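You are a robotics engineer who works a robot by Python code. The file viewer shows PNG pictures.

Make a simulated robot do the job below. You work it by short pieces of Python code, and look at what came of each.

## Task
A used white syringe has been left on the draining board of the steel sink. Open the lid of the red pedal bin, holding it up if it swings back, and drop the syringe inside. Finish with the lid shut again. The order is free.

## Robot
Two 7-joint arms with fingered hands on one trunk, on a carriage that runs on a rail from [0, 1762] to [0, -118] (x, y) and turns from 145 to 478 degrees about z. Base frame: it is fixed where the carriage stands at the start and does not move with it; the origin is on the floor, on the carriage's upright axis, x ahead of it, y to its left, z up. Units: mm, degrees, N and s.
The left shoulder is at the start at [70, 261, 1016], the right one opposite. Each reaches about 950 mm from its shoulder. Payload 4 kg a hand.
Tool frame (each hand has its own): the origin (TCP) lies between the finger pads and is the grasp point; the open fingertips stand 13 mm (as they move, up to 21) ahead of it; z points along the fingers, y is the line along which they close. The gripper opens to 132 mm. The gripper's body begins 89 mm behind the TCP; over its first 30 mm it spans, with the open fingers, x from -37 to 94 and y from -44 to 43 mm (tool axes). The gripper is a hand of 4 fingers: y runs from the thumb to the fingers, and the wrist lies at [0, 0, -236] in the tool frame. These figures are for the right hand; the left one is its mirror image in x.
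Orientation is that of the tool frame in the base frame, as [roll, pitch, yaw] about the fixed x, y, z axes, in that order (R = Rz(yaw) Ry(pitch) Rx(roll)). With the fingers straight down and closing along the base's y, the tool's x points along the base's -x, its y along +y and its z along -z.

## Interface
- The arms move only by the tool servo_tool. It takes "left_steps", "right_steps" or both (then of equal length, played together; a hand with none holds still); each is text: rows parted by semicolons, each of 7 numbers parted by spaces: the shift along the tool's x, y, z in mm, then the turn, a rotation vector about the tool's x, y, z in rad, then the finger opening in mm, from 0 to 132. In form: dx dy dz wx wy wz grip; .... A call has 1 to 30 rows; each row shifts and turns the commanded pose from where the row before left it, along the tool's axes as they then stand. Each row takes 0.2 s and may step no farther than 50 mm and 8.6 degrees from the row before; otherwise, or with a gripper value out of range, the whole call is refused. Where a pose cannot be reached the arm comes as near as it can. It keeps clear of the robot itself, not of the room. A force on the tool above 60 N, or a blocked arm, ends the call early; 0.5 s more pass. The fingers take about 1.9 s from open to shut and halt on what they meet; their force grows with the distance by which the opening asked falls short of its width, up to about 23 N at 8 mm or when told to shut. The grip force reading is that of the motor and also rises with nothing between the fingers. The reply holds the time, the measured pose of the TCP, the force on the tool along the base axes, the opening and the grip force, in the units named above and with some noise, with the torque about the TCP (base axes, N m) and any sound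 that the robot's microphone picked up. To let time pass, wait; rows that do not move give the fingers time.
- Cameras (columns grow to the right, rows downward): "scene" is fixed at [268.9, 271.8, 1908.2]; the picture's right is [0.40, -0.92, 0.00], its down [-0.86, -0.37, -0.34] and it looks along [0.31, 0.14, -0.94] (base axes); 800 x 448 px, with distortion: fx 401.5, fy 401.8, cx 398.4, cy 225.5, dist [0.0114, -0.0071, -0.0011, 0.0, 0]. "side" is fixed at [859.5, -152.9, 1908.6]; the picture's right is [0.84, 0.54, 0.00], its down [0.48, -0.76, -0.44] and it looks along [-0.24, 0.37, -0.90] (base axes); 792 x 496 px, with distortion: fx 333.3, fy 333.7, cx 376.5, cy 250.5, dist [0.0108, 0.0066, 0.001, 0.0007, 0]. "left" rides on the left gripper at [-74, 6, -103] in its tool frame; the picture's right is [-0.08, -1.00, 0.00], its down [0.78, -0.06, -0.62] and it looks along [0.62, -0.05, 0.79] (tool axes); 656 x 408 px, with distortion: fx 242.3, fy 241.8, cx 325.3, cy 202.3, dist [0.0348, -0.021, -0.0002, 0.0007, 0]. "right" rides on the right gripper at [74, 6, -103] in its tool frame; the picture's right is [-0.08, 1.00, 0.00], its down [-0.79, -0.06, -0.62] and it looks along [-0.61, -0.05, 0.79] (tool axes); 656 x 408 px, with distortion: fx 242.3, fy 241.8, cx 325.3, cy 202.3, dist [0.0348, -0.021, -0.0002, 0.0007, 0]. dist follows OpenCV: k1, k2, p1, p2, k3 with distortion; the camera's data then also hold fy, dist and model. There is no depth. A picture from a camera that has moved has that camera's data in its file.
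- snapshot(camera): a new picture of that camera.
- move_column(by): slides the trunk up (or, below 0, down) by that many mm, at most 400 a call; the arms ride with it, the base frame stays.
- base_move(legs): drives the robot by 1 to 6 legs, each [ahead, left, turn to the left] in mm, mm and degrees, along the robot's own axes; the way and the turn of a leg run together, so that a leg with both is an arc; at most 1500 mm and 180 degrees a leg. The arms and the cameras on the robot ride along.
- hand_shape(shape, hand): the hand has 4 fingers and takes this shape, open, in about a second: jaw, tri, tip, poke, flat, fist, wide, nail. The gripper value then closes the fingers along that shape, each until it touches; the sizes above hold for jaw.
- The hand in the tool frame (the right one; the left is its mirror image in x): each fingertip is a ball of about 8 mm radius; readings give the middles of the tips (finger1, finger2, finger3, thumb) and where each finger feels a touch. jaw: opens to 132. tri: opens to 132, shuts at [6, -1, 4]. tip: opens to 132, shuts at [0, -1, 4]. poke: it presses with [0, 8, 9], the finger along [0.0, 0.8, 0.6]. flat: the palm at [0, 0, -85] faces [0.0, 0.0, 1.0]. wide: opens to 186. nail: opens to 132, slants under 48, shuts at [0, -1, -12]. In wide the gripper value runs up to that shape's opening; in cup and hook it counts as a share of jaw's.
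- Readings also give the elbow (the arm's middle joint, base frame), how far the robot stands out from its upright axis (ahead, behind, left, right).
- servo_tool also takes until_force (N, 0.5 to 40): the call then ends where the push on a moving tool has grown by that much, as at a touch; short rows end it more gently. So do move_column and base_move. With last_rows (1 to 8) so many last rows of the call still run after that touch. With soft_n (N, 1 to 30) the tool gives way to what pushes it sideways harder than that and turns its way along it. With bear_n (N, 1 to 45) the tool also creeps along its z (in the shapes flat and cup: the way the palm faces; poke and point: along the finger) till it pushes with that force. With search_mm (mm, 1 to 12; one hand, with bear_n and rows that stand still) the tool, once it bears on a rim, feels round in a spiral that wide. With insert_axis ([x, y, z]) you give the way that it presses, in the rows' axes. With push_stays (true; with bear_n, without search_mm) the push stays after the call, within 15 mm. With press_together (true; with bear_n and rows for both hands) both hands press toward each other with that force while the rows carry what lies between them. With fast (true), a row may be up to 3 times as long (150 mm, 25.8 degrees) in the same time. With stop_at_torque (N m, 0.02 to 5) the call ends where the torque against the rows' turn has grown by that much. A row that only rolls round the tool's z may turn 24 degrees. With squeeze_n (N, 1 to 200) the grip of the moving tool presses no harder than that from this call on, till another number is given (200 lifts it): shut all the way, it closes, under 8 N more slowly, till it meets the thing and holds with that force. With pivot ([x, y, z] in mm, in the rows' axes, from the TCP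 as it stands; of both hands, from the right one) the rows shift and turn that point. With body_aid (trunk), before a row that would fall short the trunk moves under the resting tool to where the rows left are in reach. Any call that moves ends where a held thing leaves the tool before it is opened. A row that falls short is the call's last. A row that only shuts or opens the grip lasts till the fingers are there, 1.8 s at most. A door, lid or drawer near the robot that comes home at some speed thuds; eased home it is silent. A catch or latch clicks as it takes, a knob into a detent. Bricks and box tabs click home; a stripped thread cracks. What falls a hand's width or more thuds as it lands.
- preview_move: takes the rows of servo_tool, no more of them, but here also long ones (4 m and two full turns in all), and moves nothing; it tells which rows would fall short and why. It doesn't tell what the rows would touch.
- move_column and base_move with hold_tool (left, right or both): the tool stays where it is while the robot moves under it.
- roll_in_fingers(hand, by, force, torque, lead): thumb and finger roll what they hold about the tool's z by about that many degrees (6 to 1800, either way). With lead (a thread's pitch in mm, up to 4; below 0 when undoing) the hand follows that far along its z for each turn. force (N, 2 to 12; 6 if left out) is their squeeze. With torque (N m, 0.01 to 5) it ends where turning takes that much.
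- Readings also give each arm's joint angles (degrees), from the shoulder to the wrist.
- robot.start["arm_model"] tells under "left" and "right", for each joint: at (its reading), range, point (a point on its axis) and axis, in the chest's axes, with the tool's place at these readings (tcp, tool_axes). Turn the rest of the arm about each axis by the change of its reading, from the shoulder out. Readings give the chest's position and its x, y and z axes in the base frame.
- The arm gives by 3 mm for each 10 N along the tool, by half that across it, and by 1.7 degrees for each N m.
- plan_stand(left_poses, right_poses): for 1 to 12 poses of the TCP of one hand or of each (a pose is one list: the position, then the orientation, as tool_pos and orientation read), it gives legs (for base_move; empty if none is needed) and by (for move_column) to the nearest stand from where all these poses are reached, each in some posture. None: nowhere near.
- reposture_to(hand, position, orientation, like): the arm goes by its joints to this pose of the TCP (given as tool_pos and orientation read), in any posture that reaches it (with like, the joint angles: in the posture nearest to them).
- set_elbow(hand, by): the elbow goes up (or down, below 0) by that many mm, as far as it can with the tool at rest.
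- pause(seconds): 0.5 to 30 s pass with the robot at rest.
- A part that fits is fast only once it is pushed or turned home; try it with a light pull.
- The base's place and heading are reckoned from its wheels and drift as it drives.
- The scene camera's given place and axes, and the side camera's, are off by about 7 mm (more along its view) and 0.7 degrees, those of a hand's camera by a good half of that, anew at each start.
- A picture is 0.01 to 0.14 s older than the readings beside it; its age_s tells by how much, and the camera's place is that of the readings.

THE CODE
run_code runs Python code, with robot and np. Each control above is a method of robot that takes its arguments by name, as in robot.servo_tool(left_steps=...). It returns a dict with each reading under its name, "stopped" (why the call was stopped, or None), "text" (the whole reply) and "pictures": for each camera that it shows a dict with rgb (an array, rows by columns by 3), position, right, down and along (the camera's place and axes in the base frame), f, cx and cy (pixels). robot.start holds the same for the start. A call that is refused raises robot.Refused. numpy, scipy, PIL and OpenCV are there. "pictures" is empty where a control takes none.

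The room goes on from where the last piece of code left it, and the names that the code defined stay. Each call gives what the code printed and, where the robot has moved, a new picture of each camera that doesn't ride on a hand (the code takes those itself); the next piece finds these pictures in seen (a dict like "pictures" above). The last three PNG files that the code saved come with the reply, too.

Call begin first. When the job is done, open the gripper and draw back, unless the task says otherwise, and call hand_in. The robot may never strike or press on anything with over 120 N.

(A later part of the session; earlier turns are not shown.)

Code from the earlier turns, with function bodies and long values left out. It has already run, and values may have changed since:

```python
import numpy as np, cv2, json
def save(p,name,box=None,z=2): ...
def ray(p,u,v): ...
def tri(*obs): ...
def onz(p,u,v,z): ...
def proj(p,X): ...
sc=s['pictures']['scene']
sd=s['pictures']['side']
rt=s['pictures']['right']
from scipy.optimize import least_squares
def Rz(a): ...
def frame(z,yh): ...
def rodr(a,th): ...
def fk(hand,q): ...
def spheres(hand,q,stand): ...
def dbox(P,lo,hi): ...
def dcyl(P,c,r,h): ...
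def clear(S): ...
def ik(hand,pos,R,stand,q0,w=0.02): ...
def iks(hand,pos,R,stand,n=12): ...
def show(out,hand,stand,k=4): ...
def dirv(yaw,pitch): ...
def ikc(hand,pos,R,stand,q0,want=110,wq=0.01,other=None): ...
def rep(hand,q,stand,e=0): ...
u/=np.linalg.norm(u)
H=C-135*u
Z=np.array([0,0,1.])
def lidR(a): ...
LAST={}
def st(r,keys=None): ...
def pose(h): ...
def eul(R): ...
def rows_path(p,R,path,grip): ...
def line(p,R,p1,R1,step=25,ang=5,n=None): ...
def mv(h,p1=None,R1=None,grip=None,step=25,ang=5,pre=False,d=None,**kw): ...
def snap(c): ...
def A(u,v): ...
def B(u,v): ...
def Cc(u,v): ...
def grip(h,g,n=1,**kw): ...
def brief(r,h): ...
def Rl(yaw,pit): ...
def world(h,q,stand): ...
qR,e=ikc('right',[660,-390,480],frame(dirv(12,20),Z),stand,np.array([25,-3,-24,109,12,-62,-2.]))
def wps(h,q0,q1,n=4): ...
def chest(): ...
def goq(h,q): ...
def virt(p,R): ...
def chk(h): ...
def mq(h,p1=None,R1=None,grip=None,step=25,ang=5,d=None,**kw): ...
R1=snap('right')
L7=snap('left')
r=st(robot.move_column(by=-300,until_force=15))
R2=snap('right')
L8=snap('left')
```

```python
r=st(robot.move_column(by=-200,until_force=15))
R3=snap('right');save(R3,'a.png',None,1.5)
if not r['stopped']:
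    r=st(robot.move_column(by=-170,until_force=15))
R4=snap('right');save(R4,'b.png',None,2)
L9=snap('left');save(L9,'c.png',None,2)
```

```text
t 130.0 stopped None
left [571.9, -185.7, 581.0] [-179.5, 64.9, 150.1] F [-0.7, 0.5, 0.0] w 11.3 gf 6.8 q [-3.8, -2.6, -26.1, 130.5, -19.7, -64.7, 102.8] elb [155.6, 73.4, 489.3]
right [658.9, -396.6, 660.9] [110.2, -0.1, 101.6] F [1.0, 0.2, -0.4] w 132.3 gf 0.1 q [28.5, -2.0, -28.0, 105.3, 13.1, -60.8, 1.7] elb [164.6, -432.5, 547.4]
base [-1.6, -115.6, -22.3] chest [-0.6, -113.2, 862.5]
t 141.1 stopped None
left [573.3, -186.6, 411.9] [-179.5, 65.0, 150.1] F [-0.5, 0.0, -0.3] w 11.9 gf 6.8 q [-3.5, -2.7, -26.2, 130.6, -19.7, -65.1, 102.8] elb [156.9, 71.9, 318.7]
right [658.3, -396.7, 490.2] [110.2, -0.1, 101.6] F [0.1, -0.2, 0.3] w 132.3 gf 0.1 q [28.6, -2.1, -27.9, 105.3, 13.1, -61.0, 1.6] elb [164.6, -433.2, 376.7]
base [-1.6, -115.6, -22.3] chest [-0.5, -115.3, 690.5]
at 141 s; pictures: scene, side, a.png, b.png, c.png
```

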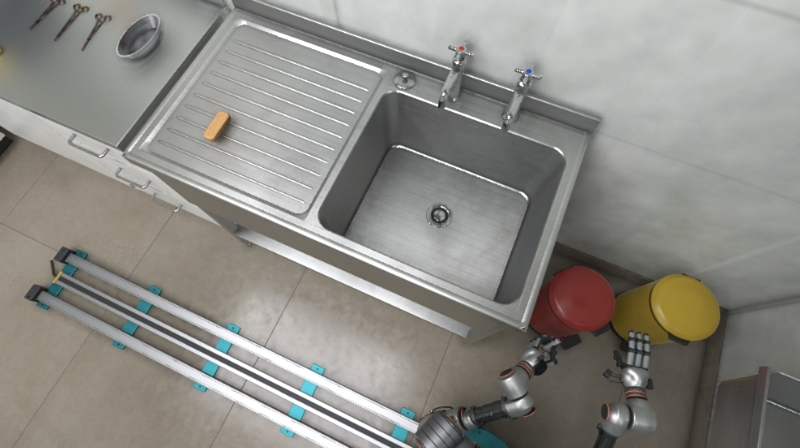

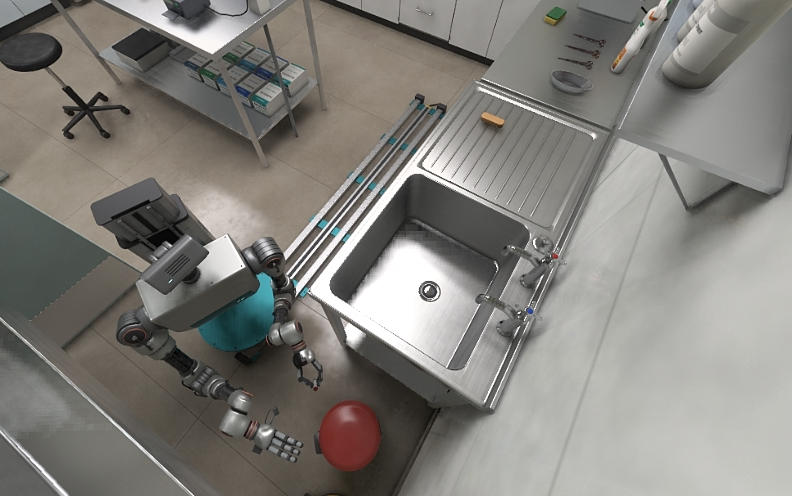

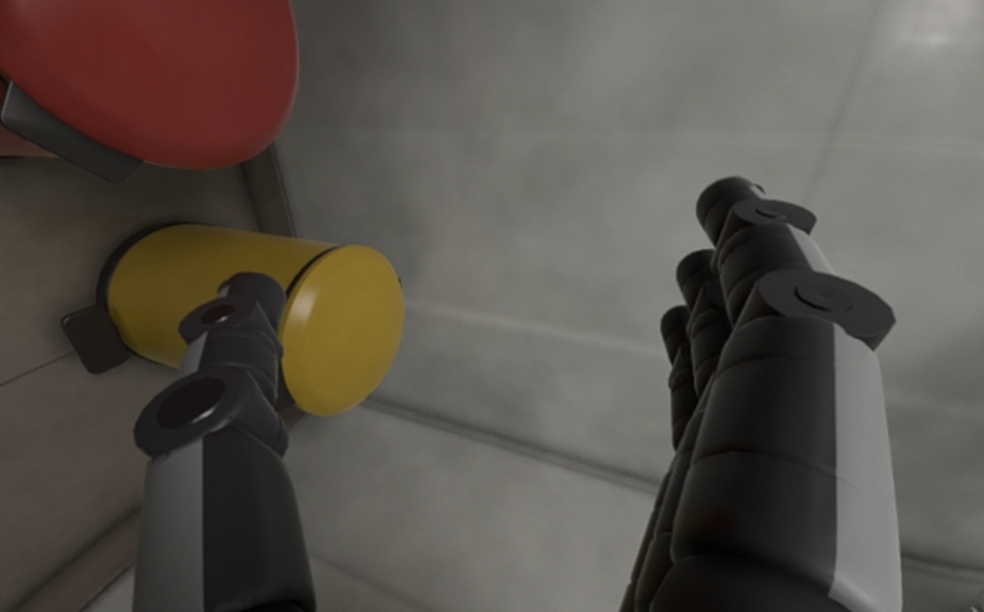

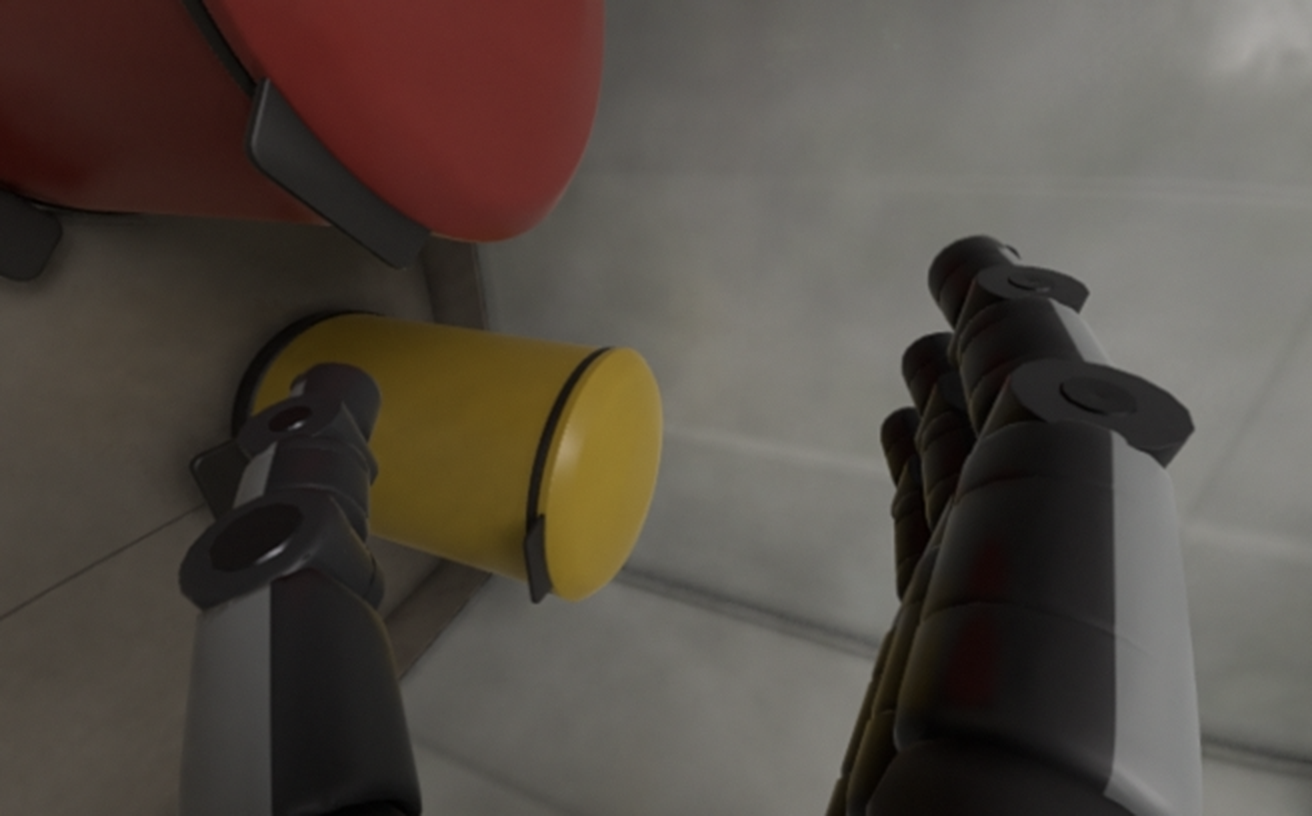

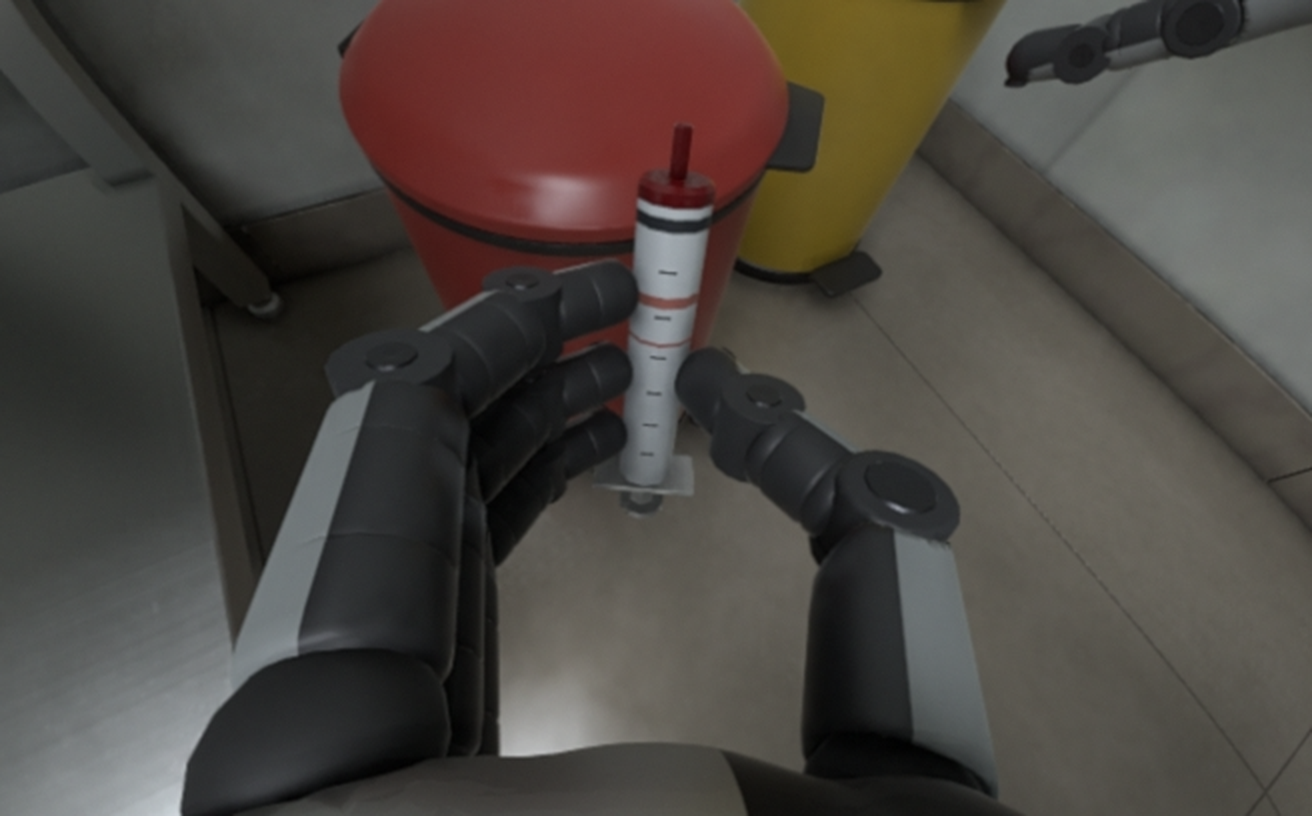

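```python
stand=(-115,-22.3,690)
print(LAST['left_touch'],LAST['left_fingertips'])
r=robot.hand_shape(shape='tip',hand='right');brief(r,'right');print(r['right_fingertips'])
grip('right',50)
r=mq('right',[625,-395,375],frame(dirv(15,8),Z));chk('right')
R5=snap('right');save(R5,'a.png',None,2)
save(R4,'b.png',(100,20,240,160),7)
save(L9,'c.png',(150,0,440,140),4)
```

```text
[[-22.8, 5.7, 7.2], [0.8, 6.0, 7.3], [22.8, 7.0, 7.1], [0.1, -9.3, 6.2]] [[-22.5, 12.9, 5.2], [-0.3, 12.1, 5.6], [23.2, 12.9, 5.1], [0.2, -15.0, 2.8]]
[658.3, -396.8, 490.1] F [0.9, 0.5, 0.1] M [-0.02, -0.03, -0.04] w 132.3 None {'left_touch': [[-22.9, 4.8, 6.7], [0.3, 6.2, 6.3], [23.0, 6.5, 6.6], [0.3, -9.6, 6.2]]}
[[22.5, 101.6, -10.6], [-0.1, 74.3, 5.2], [-23.6, 101.1, -10.7], [0.1, -75.5, 4.1]]
50 -> 50.0 0.1 [[23.5, 99.0, -9.0], [-0.4, 33.8, 4.7], [-22.5, 102.1, -12.3], [0.1, -34.7, 3.5]] None
right [626.6, -395.3, 374.8] err [ 1.6 -0.3 -0.2] F [-0.9, -0.3, -0.3] w 50.2 None chz 690.5
   right [ 14.   6. -30. 100.  23. -28. -10.] e 0.0 mg 29 {'sink': 352, 'trough': 54, 'red': 145} elb [  67. -447.  336.] wr [ 399. -458.  406.]
at 146 s; pictures: scene, side, a.png, b.png, c.png
```

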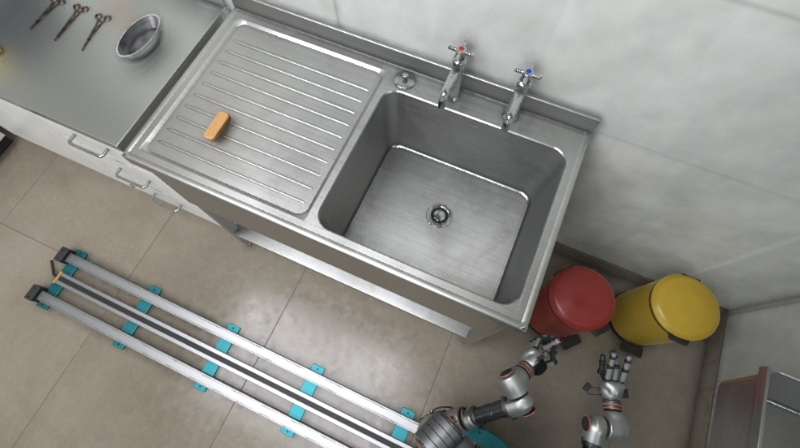

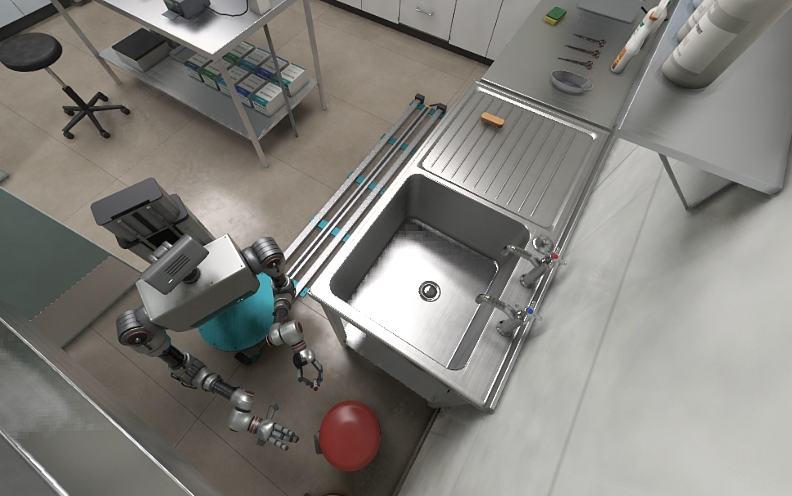

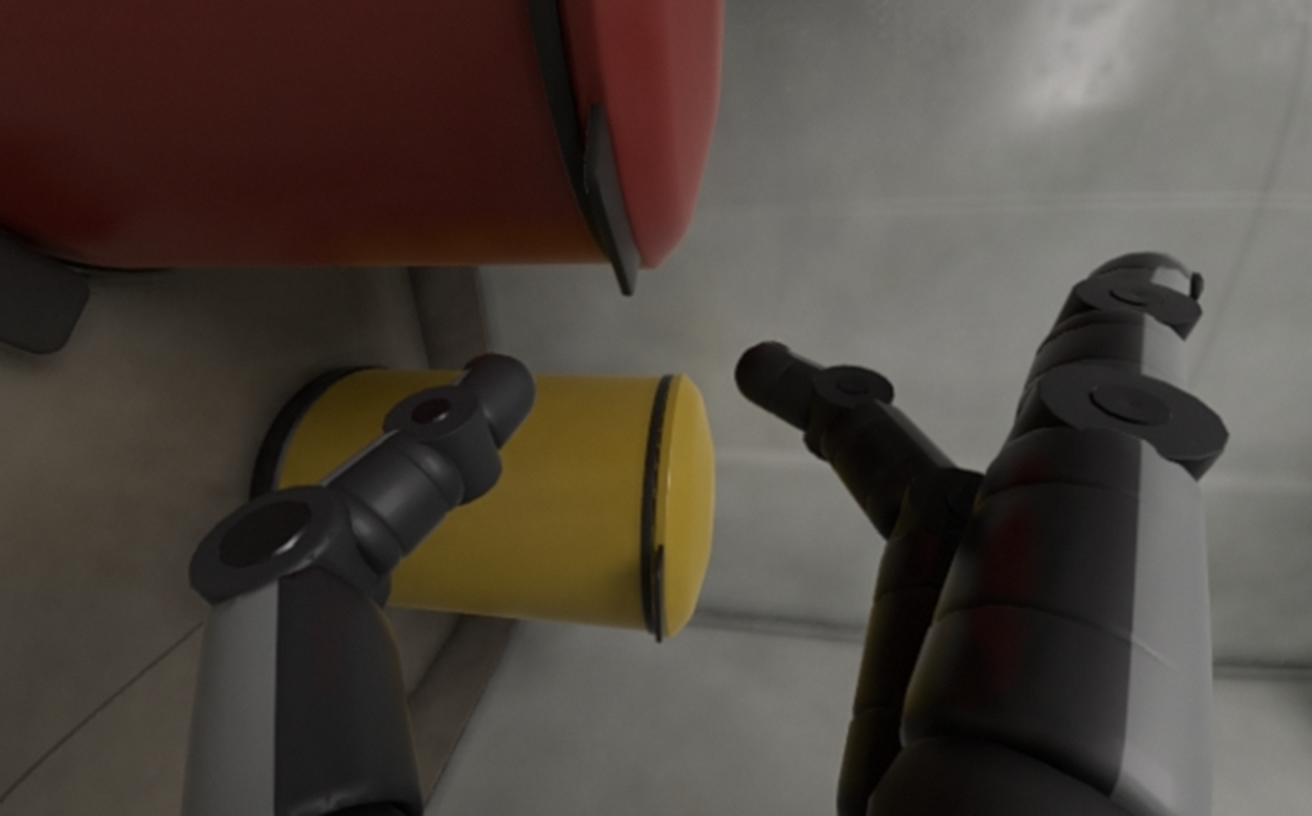

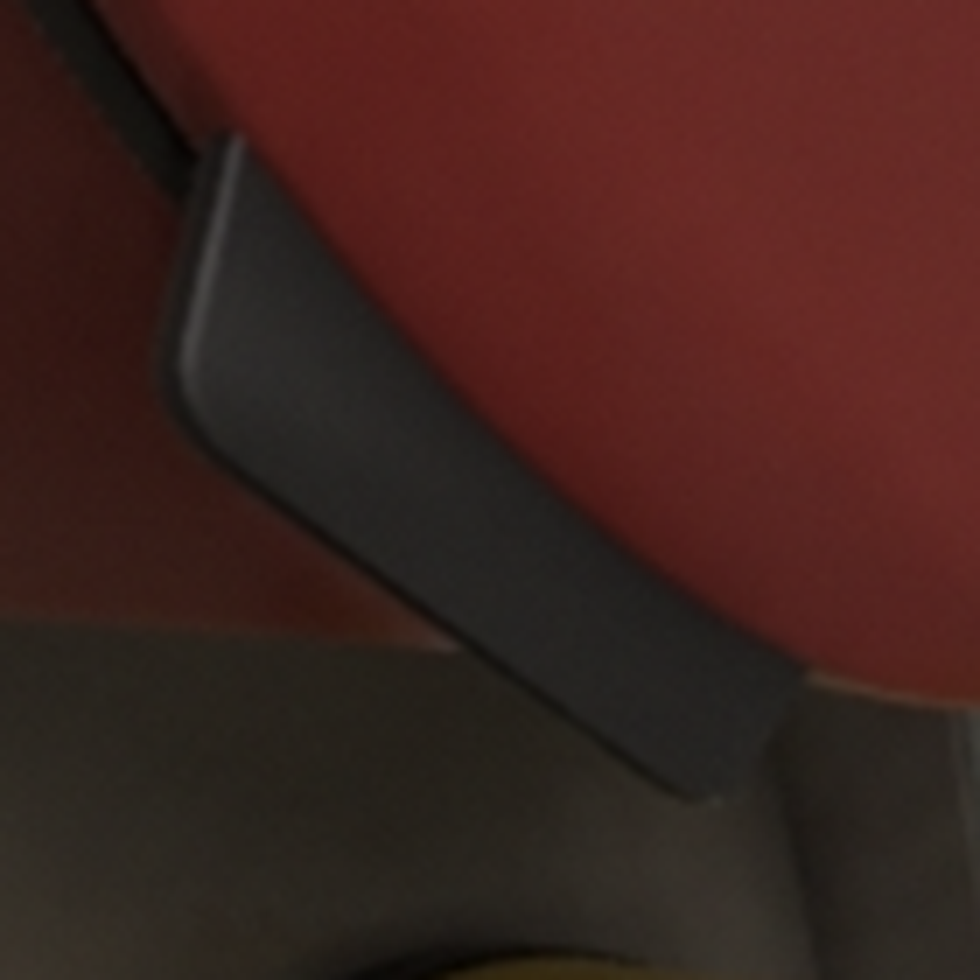

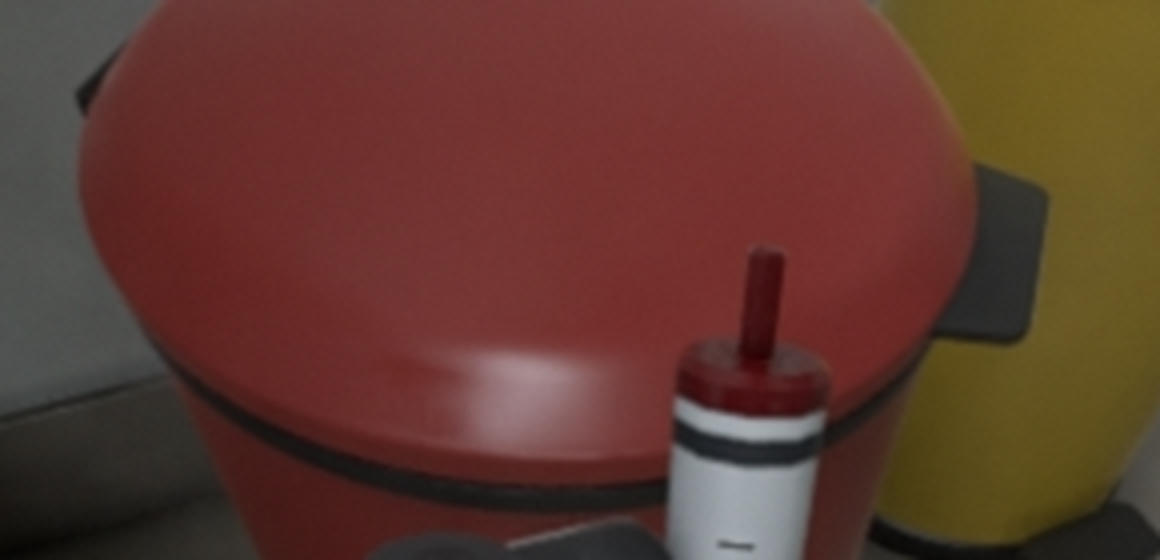

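```python
def a4(u,v):return (R4,100+u/7-.5,20+v/7-.5)
def a9(u,v):return (L9,150+u/4-.5,v/4-.5)
def a5(u,v):return (R5,u/2-.5,v/2-.5)
def a3(u,v):return (R3,u/1.5-.5,v/1.5-.5)
print('near outer',tri(a4(190,395),a5(588,182),a3(2,120)),tri(a4(190,395),a5(588,182),a9(1022,335)))
print('near inner',tri(a4(240,135),a5(598,104),a3(12,82)),tri(a4(240,135),a5(598,104),a9(935,330)))
print('far outer',tri(a4(715,795),a5(631,293),a3(122,181)),tri(a4(715,795),a5(631,293),a9(1047,193)))
print('far inner',tri(a4(807,672),a3(143,162),a9(975,163)))
for z in (352,357,362):
    P=np.array([onz(*a9(a,b),z) for a,b in[(150,338),(200,385),(300,440),(400,468),(500,482),(600,485),(660,480),(830,422),(880,385),(920,340)]]+[onz(*a4(a,b),z) for a,b in[(88,0),(140,80),(195,152)]])
    f=least_squares(lambda x:np.hypot(P[:,0]-x[0],P[:,1]-x[1])-x[2],[797,-272,128]);print(z,f.x.round(1),f.fun.round(1))
print('hinge',[onz(*a9(78,97),z) for z in(350,360)],tri(a9(78,97),(sc,480+297/4-.5,200+299/4-.5),(rt,270+752/8-.5,30+705/8-.5)))
print([onz(rt,270+a/8-.5,30+b/8-.5,355) for a,b in[(752,705),(655,812)]])
```

```text
near outer (array([ 671.2, -341. ,  350.9]), [np.float64(0.6), np.float64(2.5), np.float64(2.7)]) (array([ 674.5, -342.7,  352.1]), [np.float64(3.2), np.float64(2.3), np.float64(4.8)])
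near inner (array([ 682.3, -319.8,  353. ]), [np.float64(0.4), np.float64(1.4), np.float64(1.8)]) (array([ 684.7, -320.8,  354.2]), [np.float64(2.5), np.float64(1.8), np.float64(3.9)])
far outer (array([ 718.4, -384.8,  352.9]), [np.float64(1.1), np.float64(1.4), np.float64(2.5)]) (array([ 721.4, -386.6,  353.5]), [np.float64(2.8), np.float64(1.3), np.float64(4.0)])
far inner (array([ 735.5, -371.2,  358.5]), [np.float64(3.0), np.float64(1.4), np.float64(4.0)])
352 [ 800.7 -266.7  129.8] [-0.9  0.4  1.   0.2 -0.3 -0.   0.1 -2.6 -4.7 -7.1  5.1  4.7  4. ]
357 [ 795.3 -265.   128.9] [-1.3  0.1  1.2  0.6  0.1  0.4  0.5 -2.8 -5.2 -7.9  5.1  4.9  4.3]
362 [ 790.5 -263.4  128.4] [-1.9  0.   1.5  1.   0.7  0.8  0.8 -3.  -5.6 -8.8  5.1  5.   4.5]
hinge [array([ 877.6, -150.5,  350. ]), array([ 857.1, -150.4,  360. ])] (array([ 848.9, -151.3,  360.6]), [np.float64(3.1), np.float64(10.2), np.float64(8.9)])
[array([ 857.9, -156.3,  355. ]), array([ 905.9, -202. ,  355. ])]
at 146 s; pictures: none, as the robot has not moved
```

```python
t1=[onz(rt,270+a/8-.5,30+b/8-.5,353) for a,b in[(290,293),(200,430)]];h1=[onz(rt,270+a/8-.5,30+b/8-.5,353) for a,b in[(752,705),(655,812)]]
print(t1,np.linalg.norm(np.mean(t1,0)-np.mean(h1,0)))
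t1=[onz(sd,240+a/5-.5,330+b/5-.5,353) for a,b in[(368,526),(379,619)]];h1=[onz(sd,240+a/5-.5,330+b/5-.5,353) for a,b in[(690,435),(707,523)]]
print(t1,h1,np.linalg.norm(np.mean(t1,0)-np.mean(h1,0)),np.mean(t1,0)-np.mean(h1,0))
u=np.array([-0.683,-0.730,0]);u/=np.linalg.norm(u);hx=np.cross(u,Z)
E=np.array([693.8,-364,351.])
TB=np.array([0,-34.7,3.5])
Rh=frame(dirv(18,5),Z)
tb=E+u*20+[0,0,-17]
r=mq('right',tb-Rh@TB,Rh,step=12);chk('right')
R6=snap('right');save(R6,'a.png',(160,40,440,260),4)
L10=snap('left');save(L10,'b.png',(300,0,560,180),4)
```

```text
[array([ 673.4, -350.7,  353. ]), array([ 721.7, -396. ,  353. ])] 268.42758800093566
[array([ 678.1, -349.1,  353. ]), array([ 724.8, -395.5,  353. ])] [array([ 863.9, -152.4,  353. ]), array([ 909.8, -198.6,  353. ])] 270.37640429593694 [-185.4 -196.8    0. ]
right [679.0, -377.4, 368.7] err [-0.7  1.3 -0.2] F [-0.6, 0.1, -0.2] w 50.2 None chz 690.5
   right [ 23.   5. -35.  88.  31. -19. -13.] e 0.0 mg 28 {'sink': 341, 'trough': 62, 'red': 93} elb [ 115. -459.  356.] wr [ 454. -452.  388.]
at 148 s; pictures: scene, side, a.png, b.png
```

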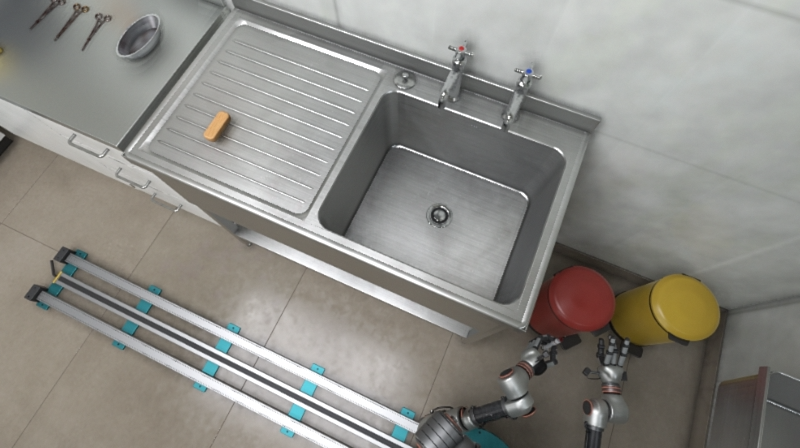

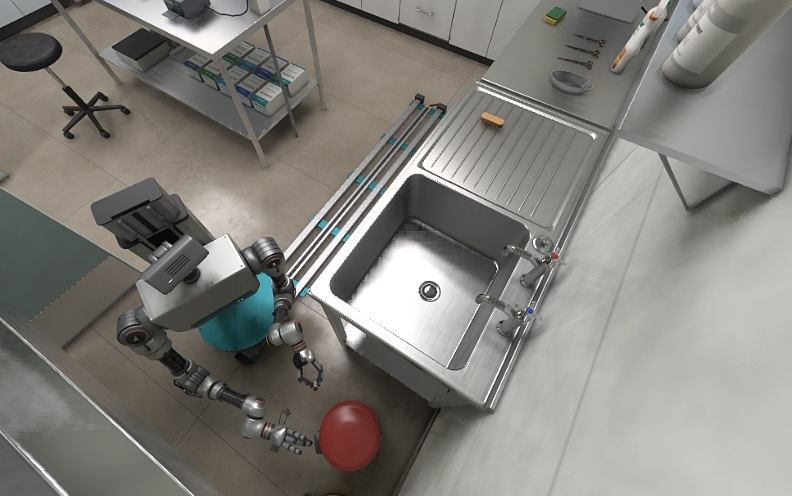

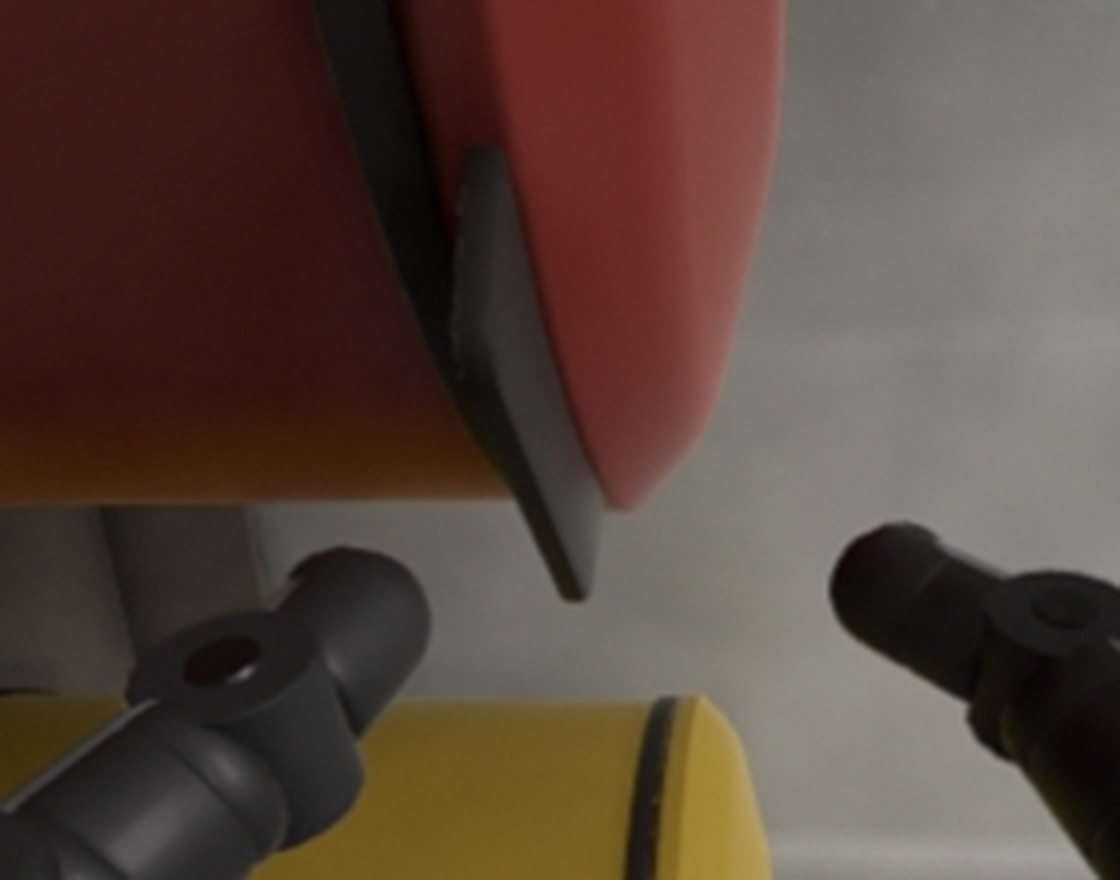

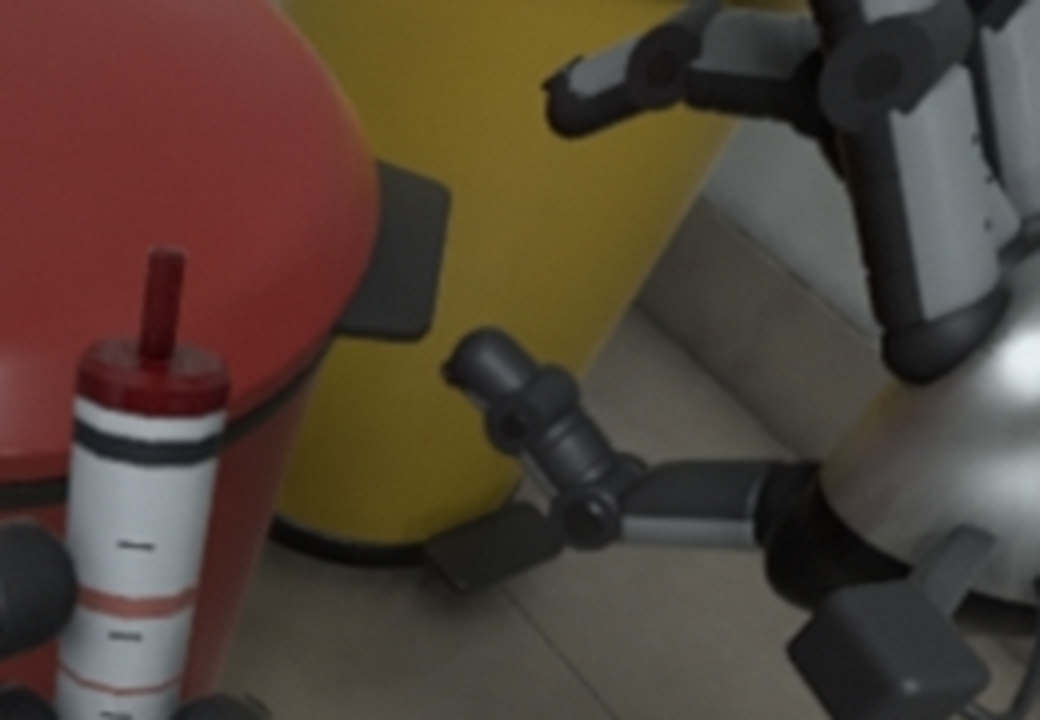

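```python
def a6(u,v):return (R6,160+u/4-.5,40+v/4-.5)
def a10(u,v):return (L10,300+u/4-.5,v/4-.5)
p,R=pose('right')
th=tri(a6(362,615),a10(487,362));print('thumb seen',th,'model',(p+R@TB).round(1))
print('finger seen',tri(a6(892,585),a10(577,105)),(p+R@[0,33.8,4.7]).round(1))
n=tri(a6(490,345),a10(425,332));f=tri(a6(587,597),a10(450,192));print(n,f,((n[0]+f[0])/2-th[0])@np.column_stack([u,hx,Z]))
print(tri(a6(490,345),a4(190,395),a5(591,182)),tri(a6(587,597),a4(715,795),a5(631,293)))
print(proj(R6,p+R@TB),a6(362,615)[1:])
r=mq('right',d=-u*18,step=4,until_force=2.5)
r=robot.pause(seconds=0.5);brief(r,'right')
R7=snap('right');save(R7,'a.png',(160,40,440,260),4)
L11=snap('left');save(L11,'b.png',(300,0,560,180),4)
```

```text
thumb seen (array([ 680.3, -379.3,  330.2]), [np.float64(3.2), np.float64(3.2)]) model [ 679.5 -377.2  333.8]
finger seen (array([ 687.6, -377. ,  399.3]), [np.float64(0.1), np.float64(0.1)]) [ 686.2 -375.1  402. ]
(array([ 678.5, -344.8,  352.2]), [np.float64(2.8), np.float64(2.8)]) (array([ 728.2, -391.9,  350.9]), [np.float64(2.4), np.float64(2.4)]) [-23.74390487  -9.35050702  21.35      ]
(array([ 671.4, -342.6,  351.7]), [np.float64(0.5), np.float64(1.4), np.float64(0.9)]) (array([ 718.8, -386.6,  351.9]), [np.float64(1.3), np.float64(0.6), np.float64(0.9)])
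[[260.9378805  192.39411079]] (250.0, 193.25)
right [691.0, -365.3, 370.3] err [-0.3 -1.   1.6] F [0.1, 0.2, 0.2] w 50.2 None chz 690.5
[690.9, -365.4, 370.4] F [0.7, 0.0, 0.6] M [0.03, -0.02, -0.04] w 50.2 None {'left_mean force': [0.68, 0.36, -0.12], 'left_touch': [[-23.3, 6.2, 6.5], [-0.1, 5.9, 6.5], [22.3, 7.8, 7.2], [0.5, -9.0, 5.9]], 'right_mean force': [0.06, -0.02, 0.24]}
at 150 s; pictures: scene, side, a.png, b.png
```

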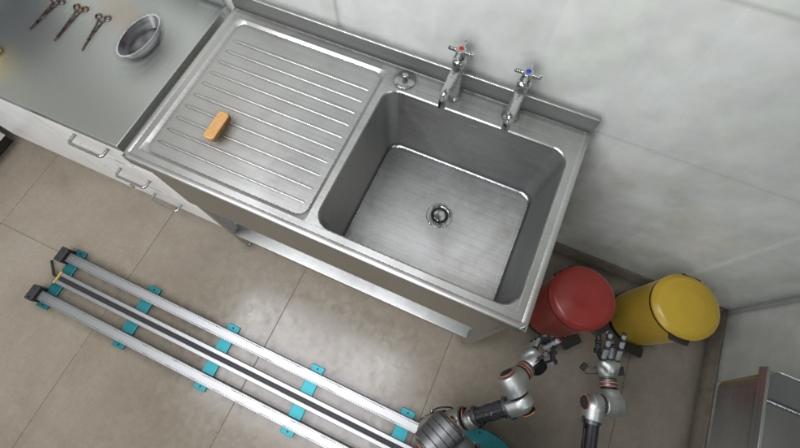

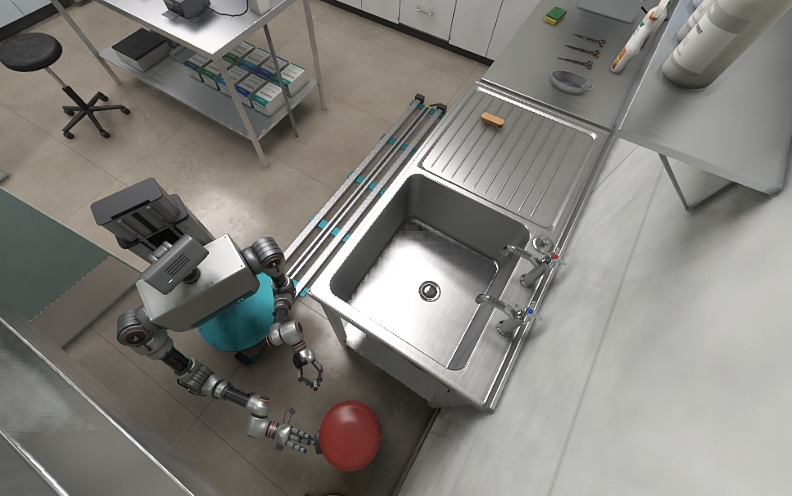

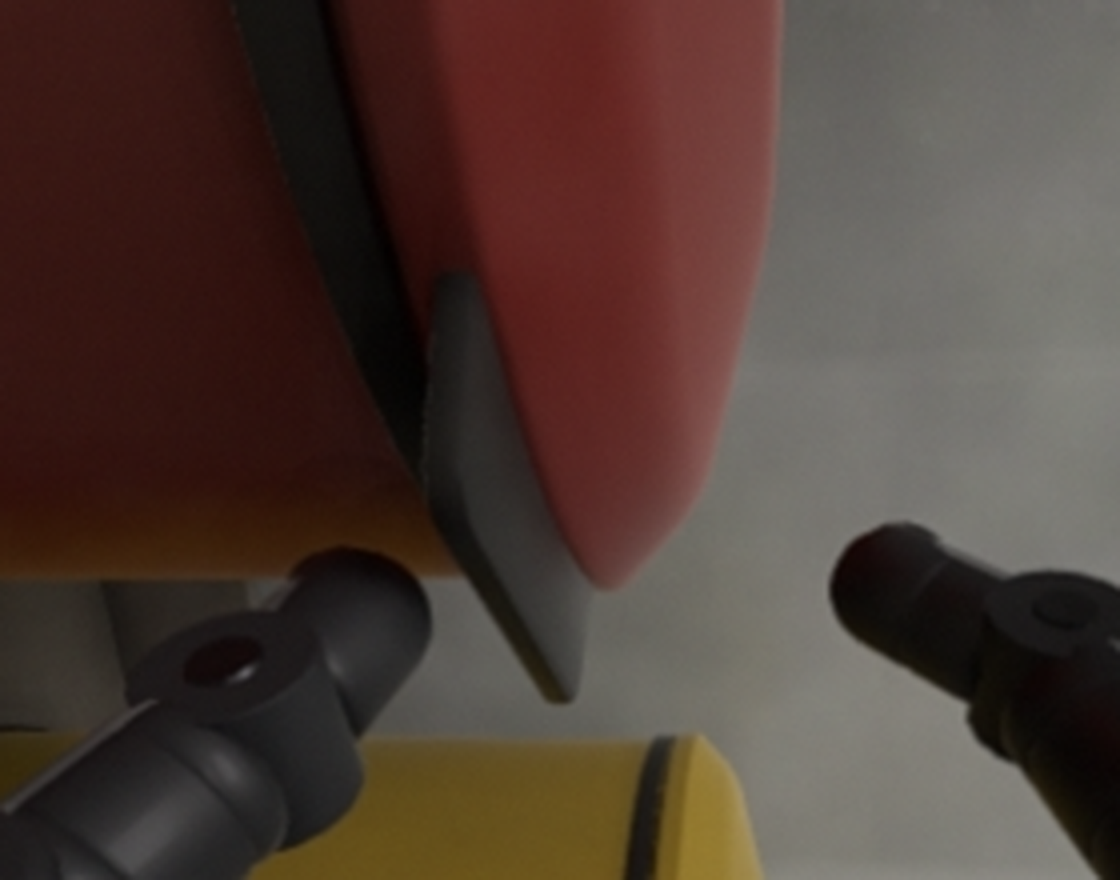

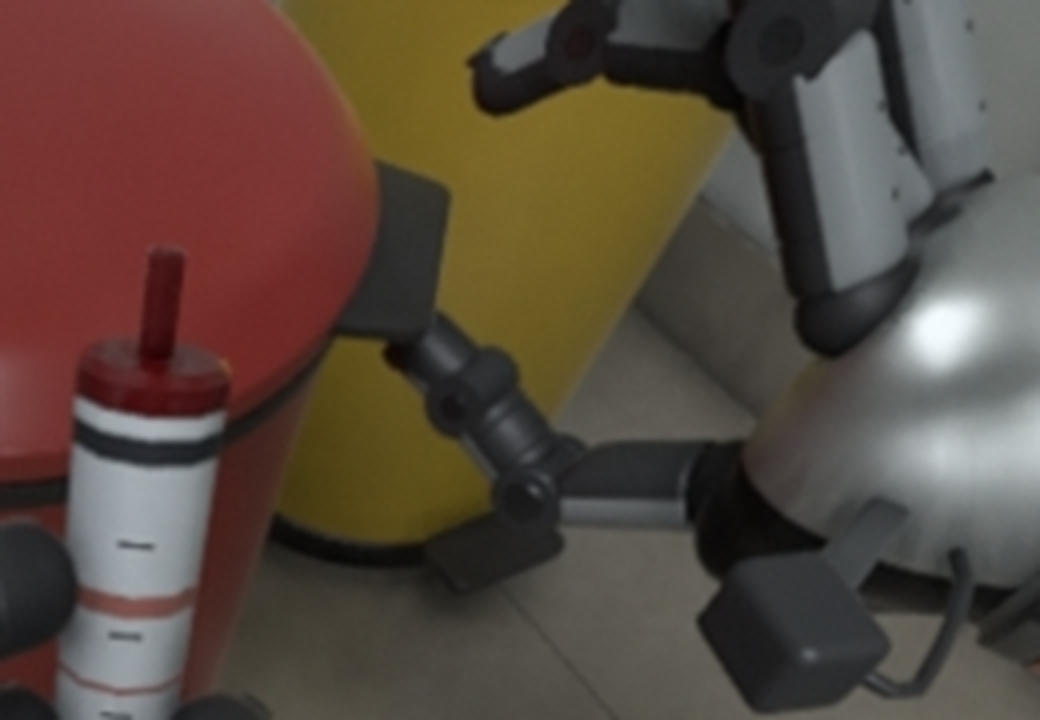

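```python
r=mq('right',d=-u*14+[0,0,1],step=1,until_force=2)
r=robot.pause(seconds=0.5);brief(r,'right')
R7=snap('right');save(R7,'a.png',(160,40,440,260),4)
L11=snap('left');save(L11,'b.png',(300,0,560,180),4)
```

```text
right [700.4, -353.3, 370.5] err [-0.1  1.9 -0.9] F [0.8, 0.2, -0.2] w 50.2 None chz 690.5
[700.4, -353.2, 370.5] F [-0.3, 0.4, -0.4] M [-0.01, 0.0, 0.02] w 50.2 None {'left_mean force': [0.21, -0.59, 0.1], 'left_touch': [[-23.1, 6.0, 7.0], [0.1, 6.0, 7.2], [23.1, 6.7, 7.3], [-0.4, -8.8, 6.2]], 'right_mean force': [-0.13, -0.09, -0.08]}
at 153 s; pictures: scene, side, a.png, b.png
```

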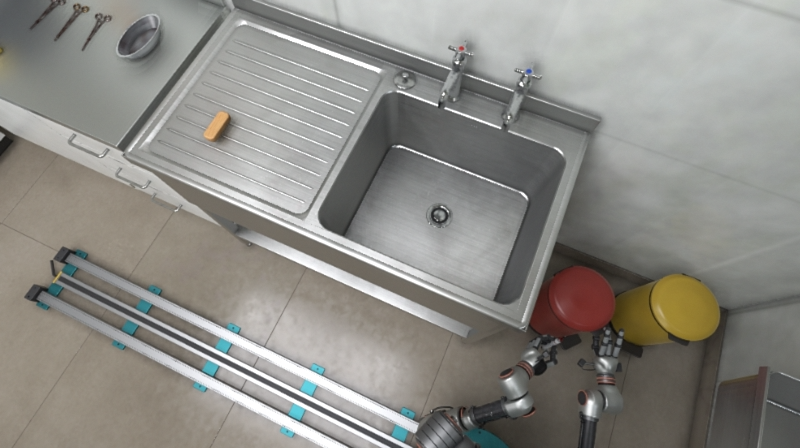

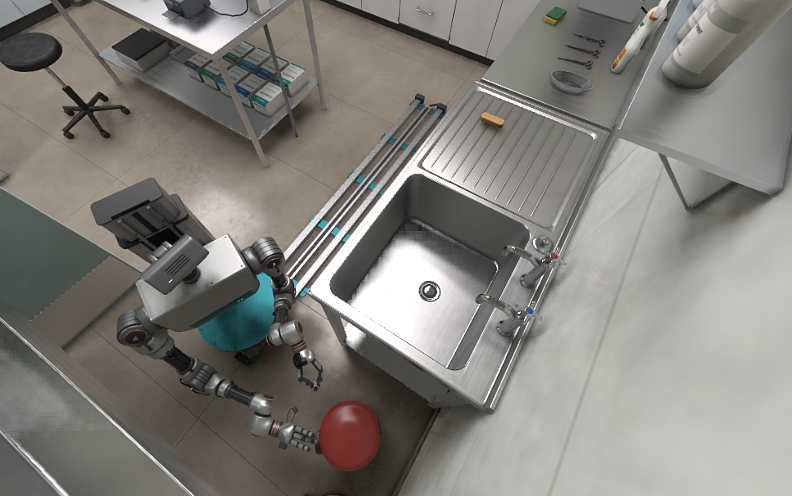

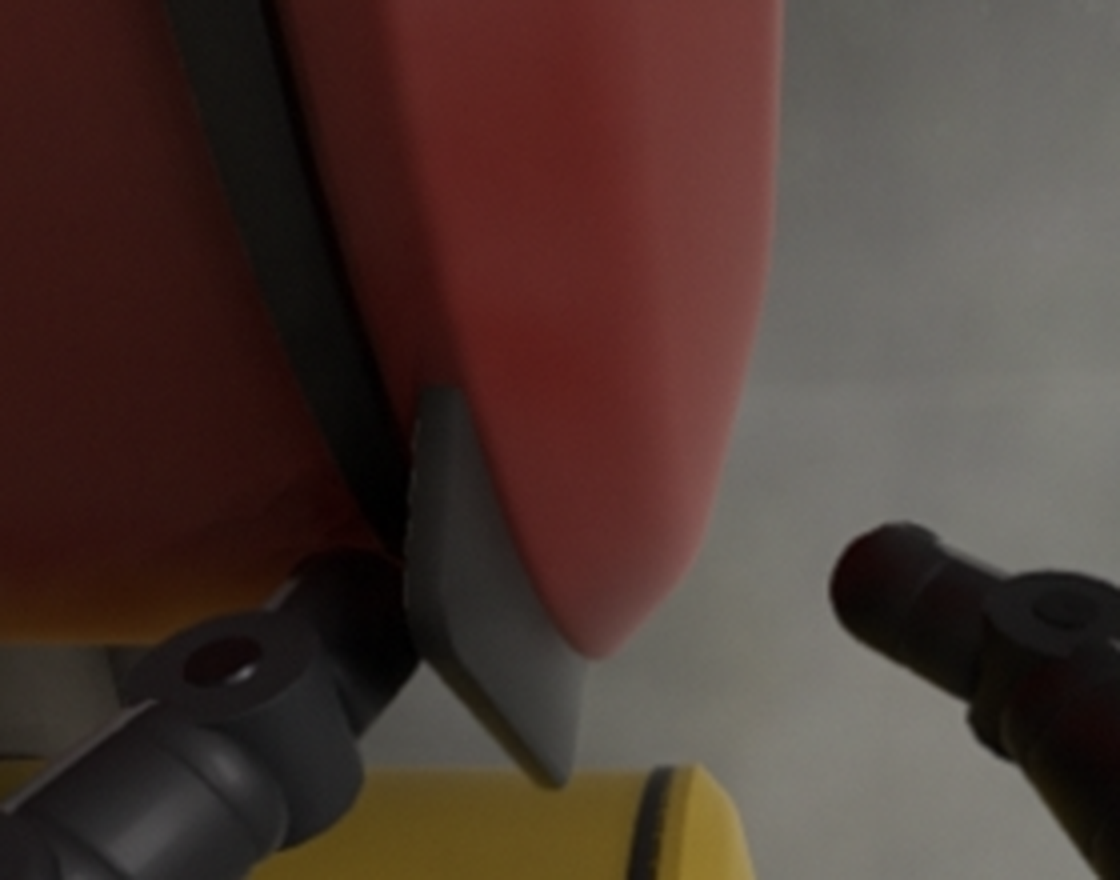

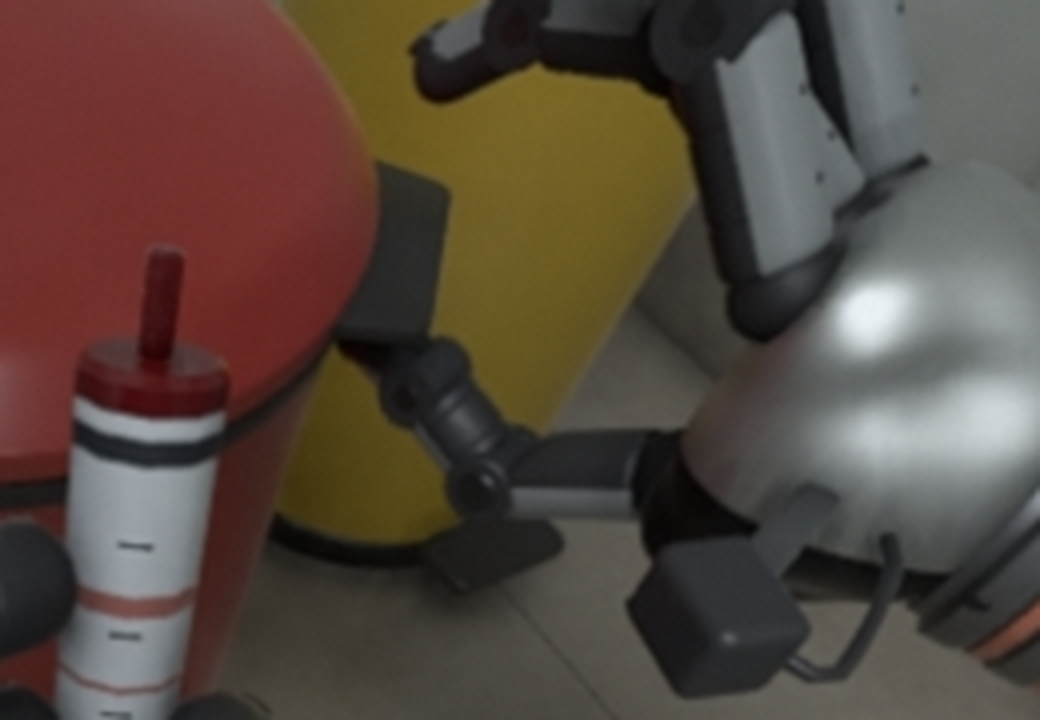

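```python
r=mq('right',d=np.array([0,0,22.])-u*0.5,step=3,until_force=8)
r=robot.pause(seconds=0.5);brief(r,'right')
R8=snap('right');save(R8,'a.png',(160,40,440,260),4)
L12=snap('left');save(L12,'b.png',(140,0,560,220),3)
```

```text
right [701.7, -351.4, 390.9] err [ 1.   1.4 -1.6] F [0.4, -0.3, -0.2] w 49.9 None chz 690.5
[701.7, -351.5, 390.8] F [-0.9, 0.0, -0.9] M [-0.03, 0.01, -0.03] w 49.4 None {'left_mean force': [0.13, 0.47, 0.11], 'left_touch': [[-23.2, 7.2, 7.0], [-0.2, 6.6, 6.8], [22.8, 6.6, 7.6], [0.2, -9.1, 6.9]], 'right_mean force': [0.65, -0.08, -1.31], 'right_touch': [None, None, None, [0.3, -26.3, 3.7]]}
at 156 s; pictures: scene, side, a.png, b.png
```

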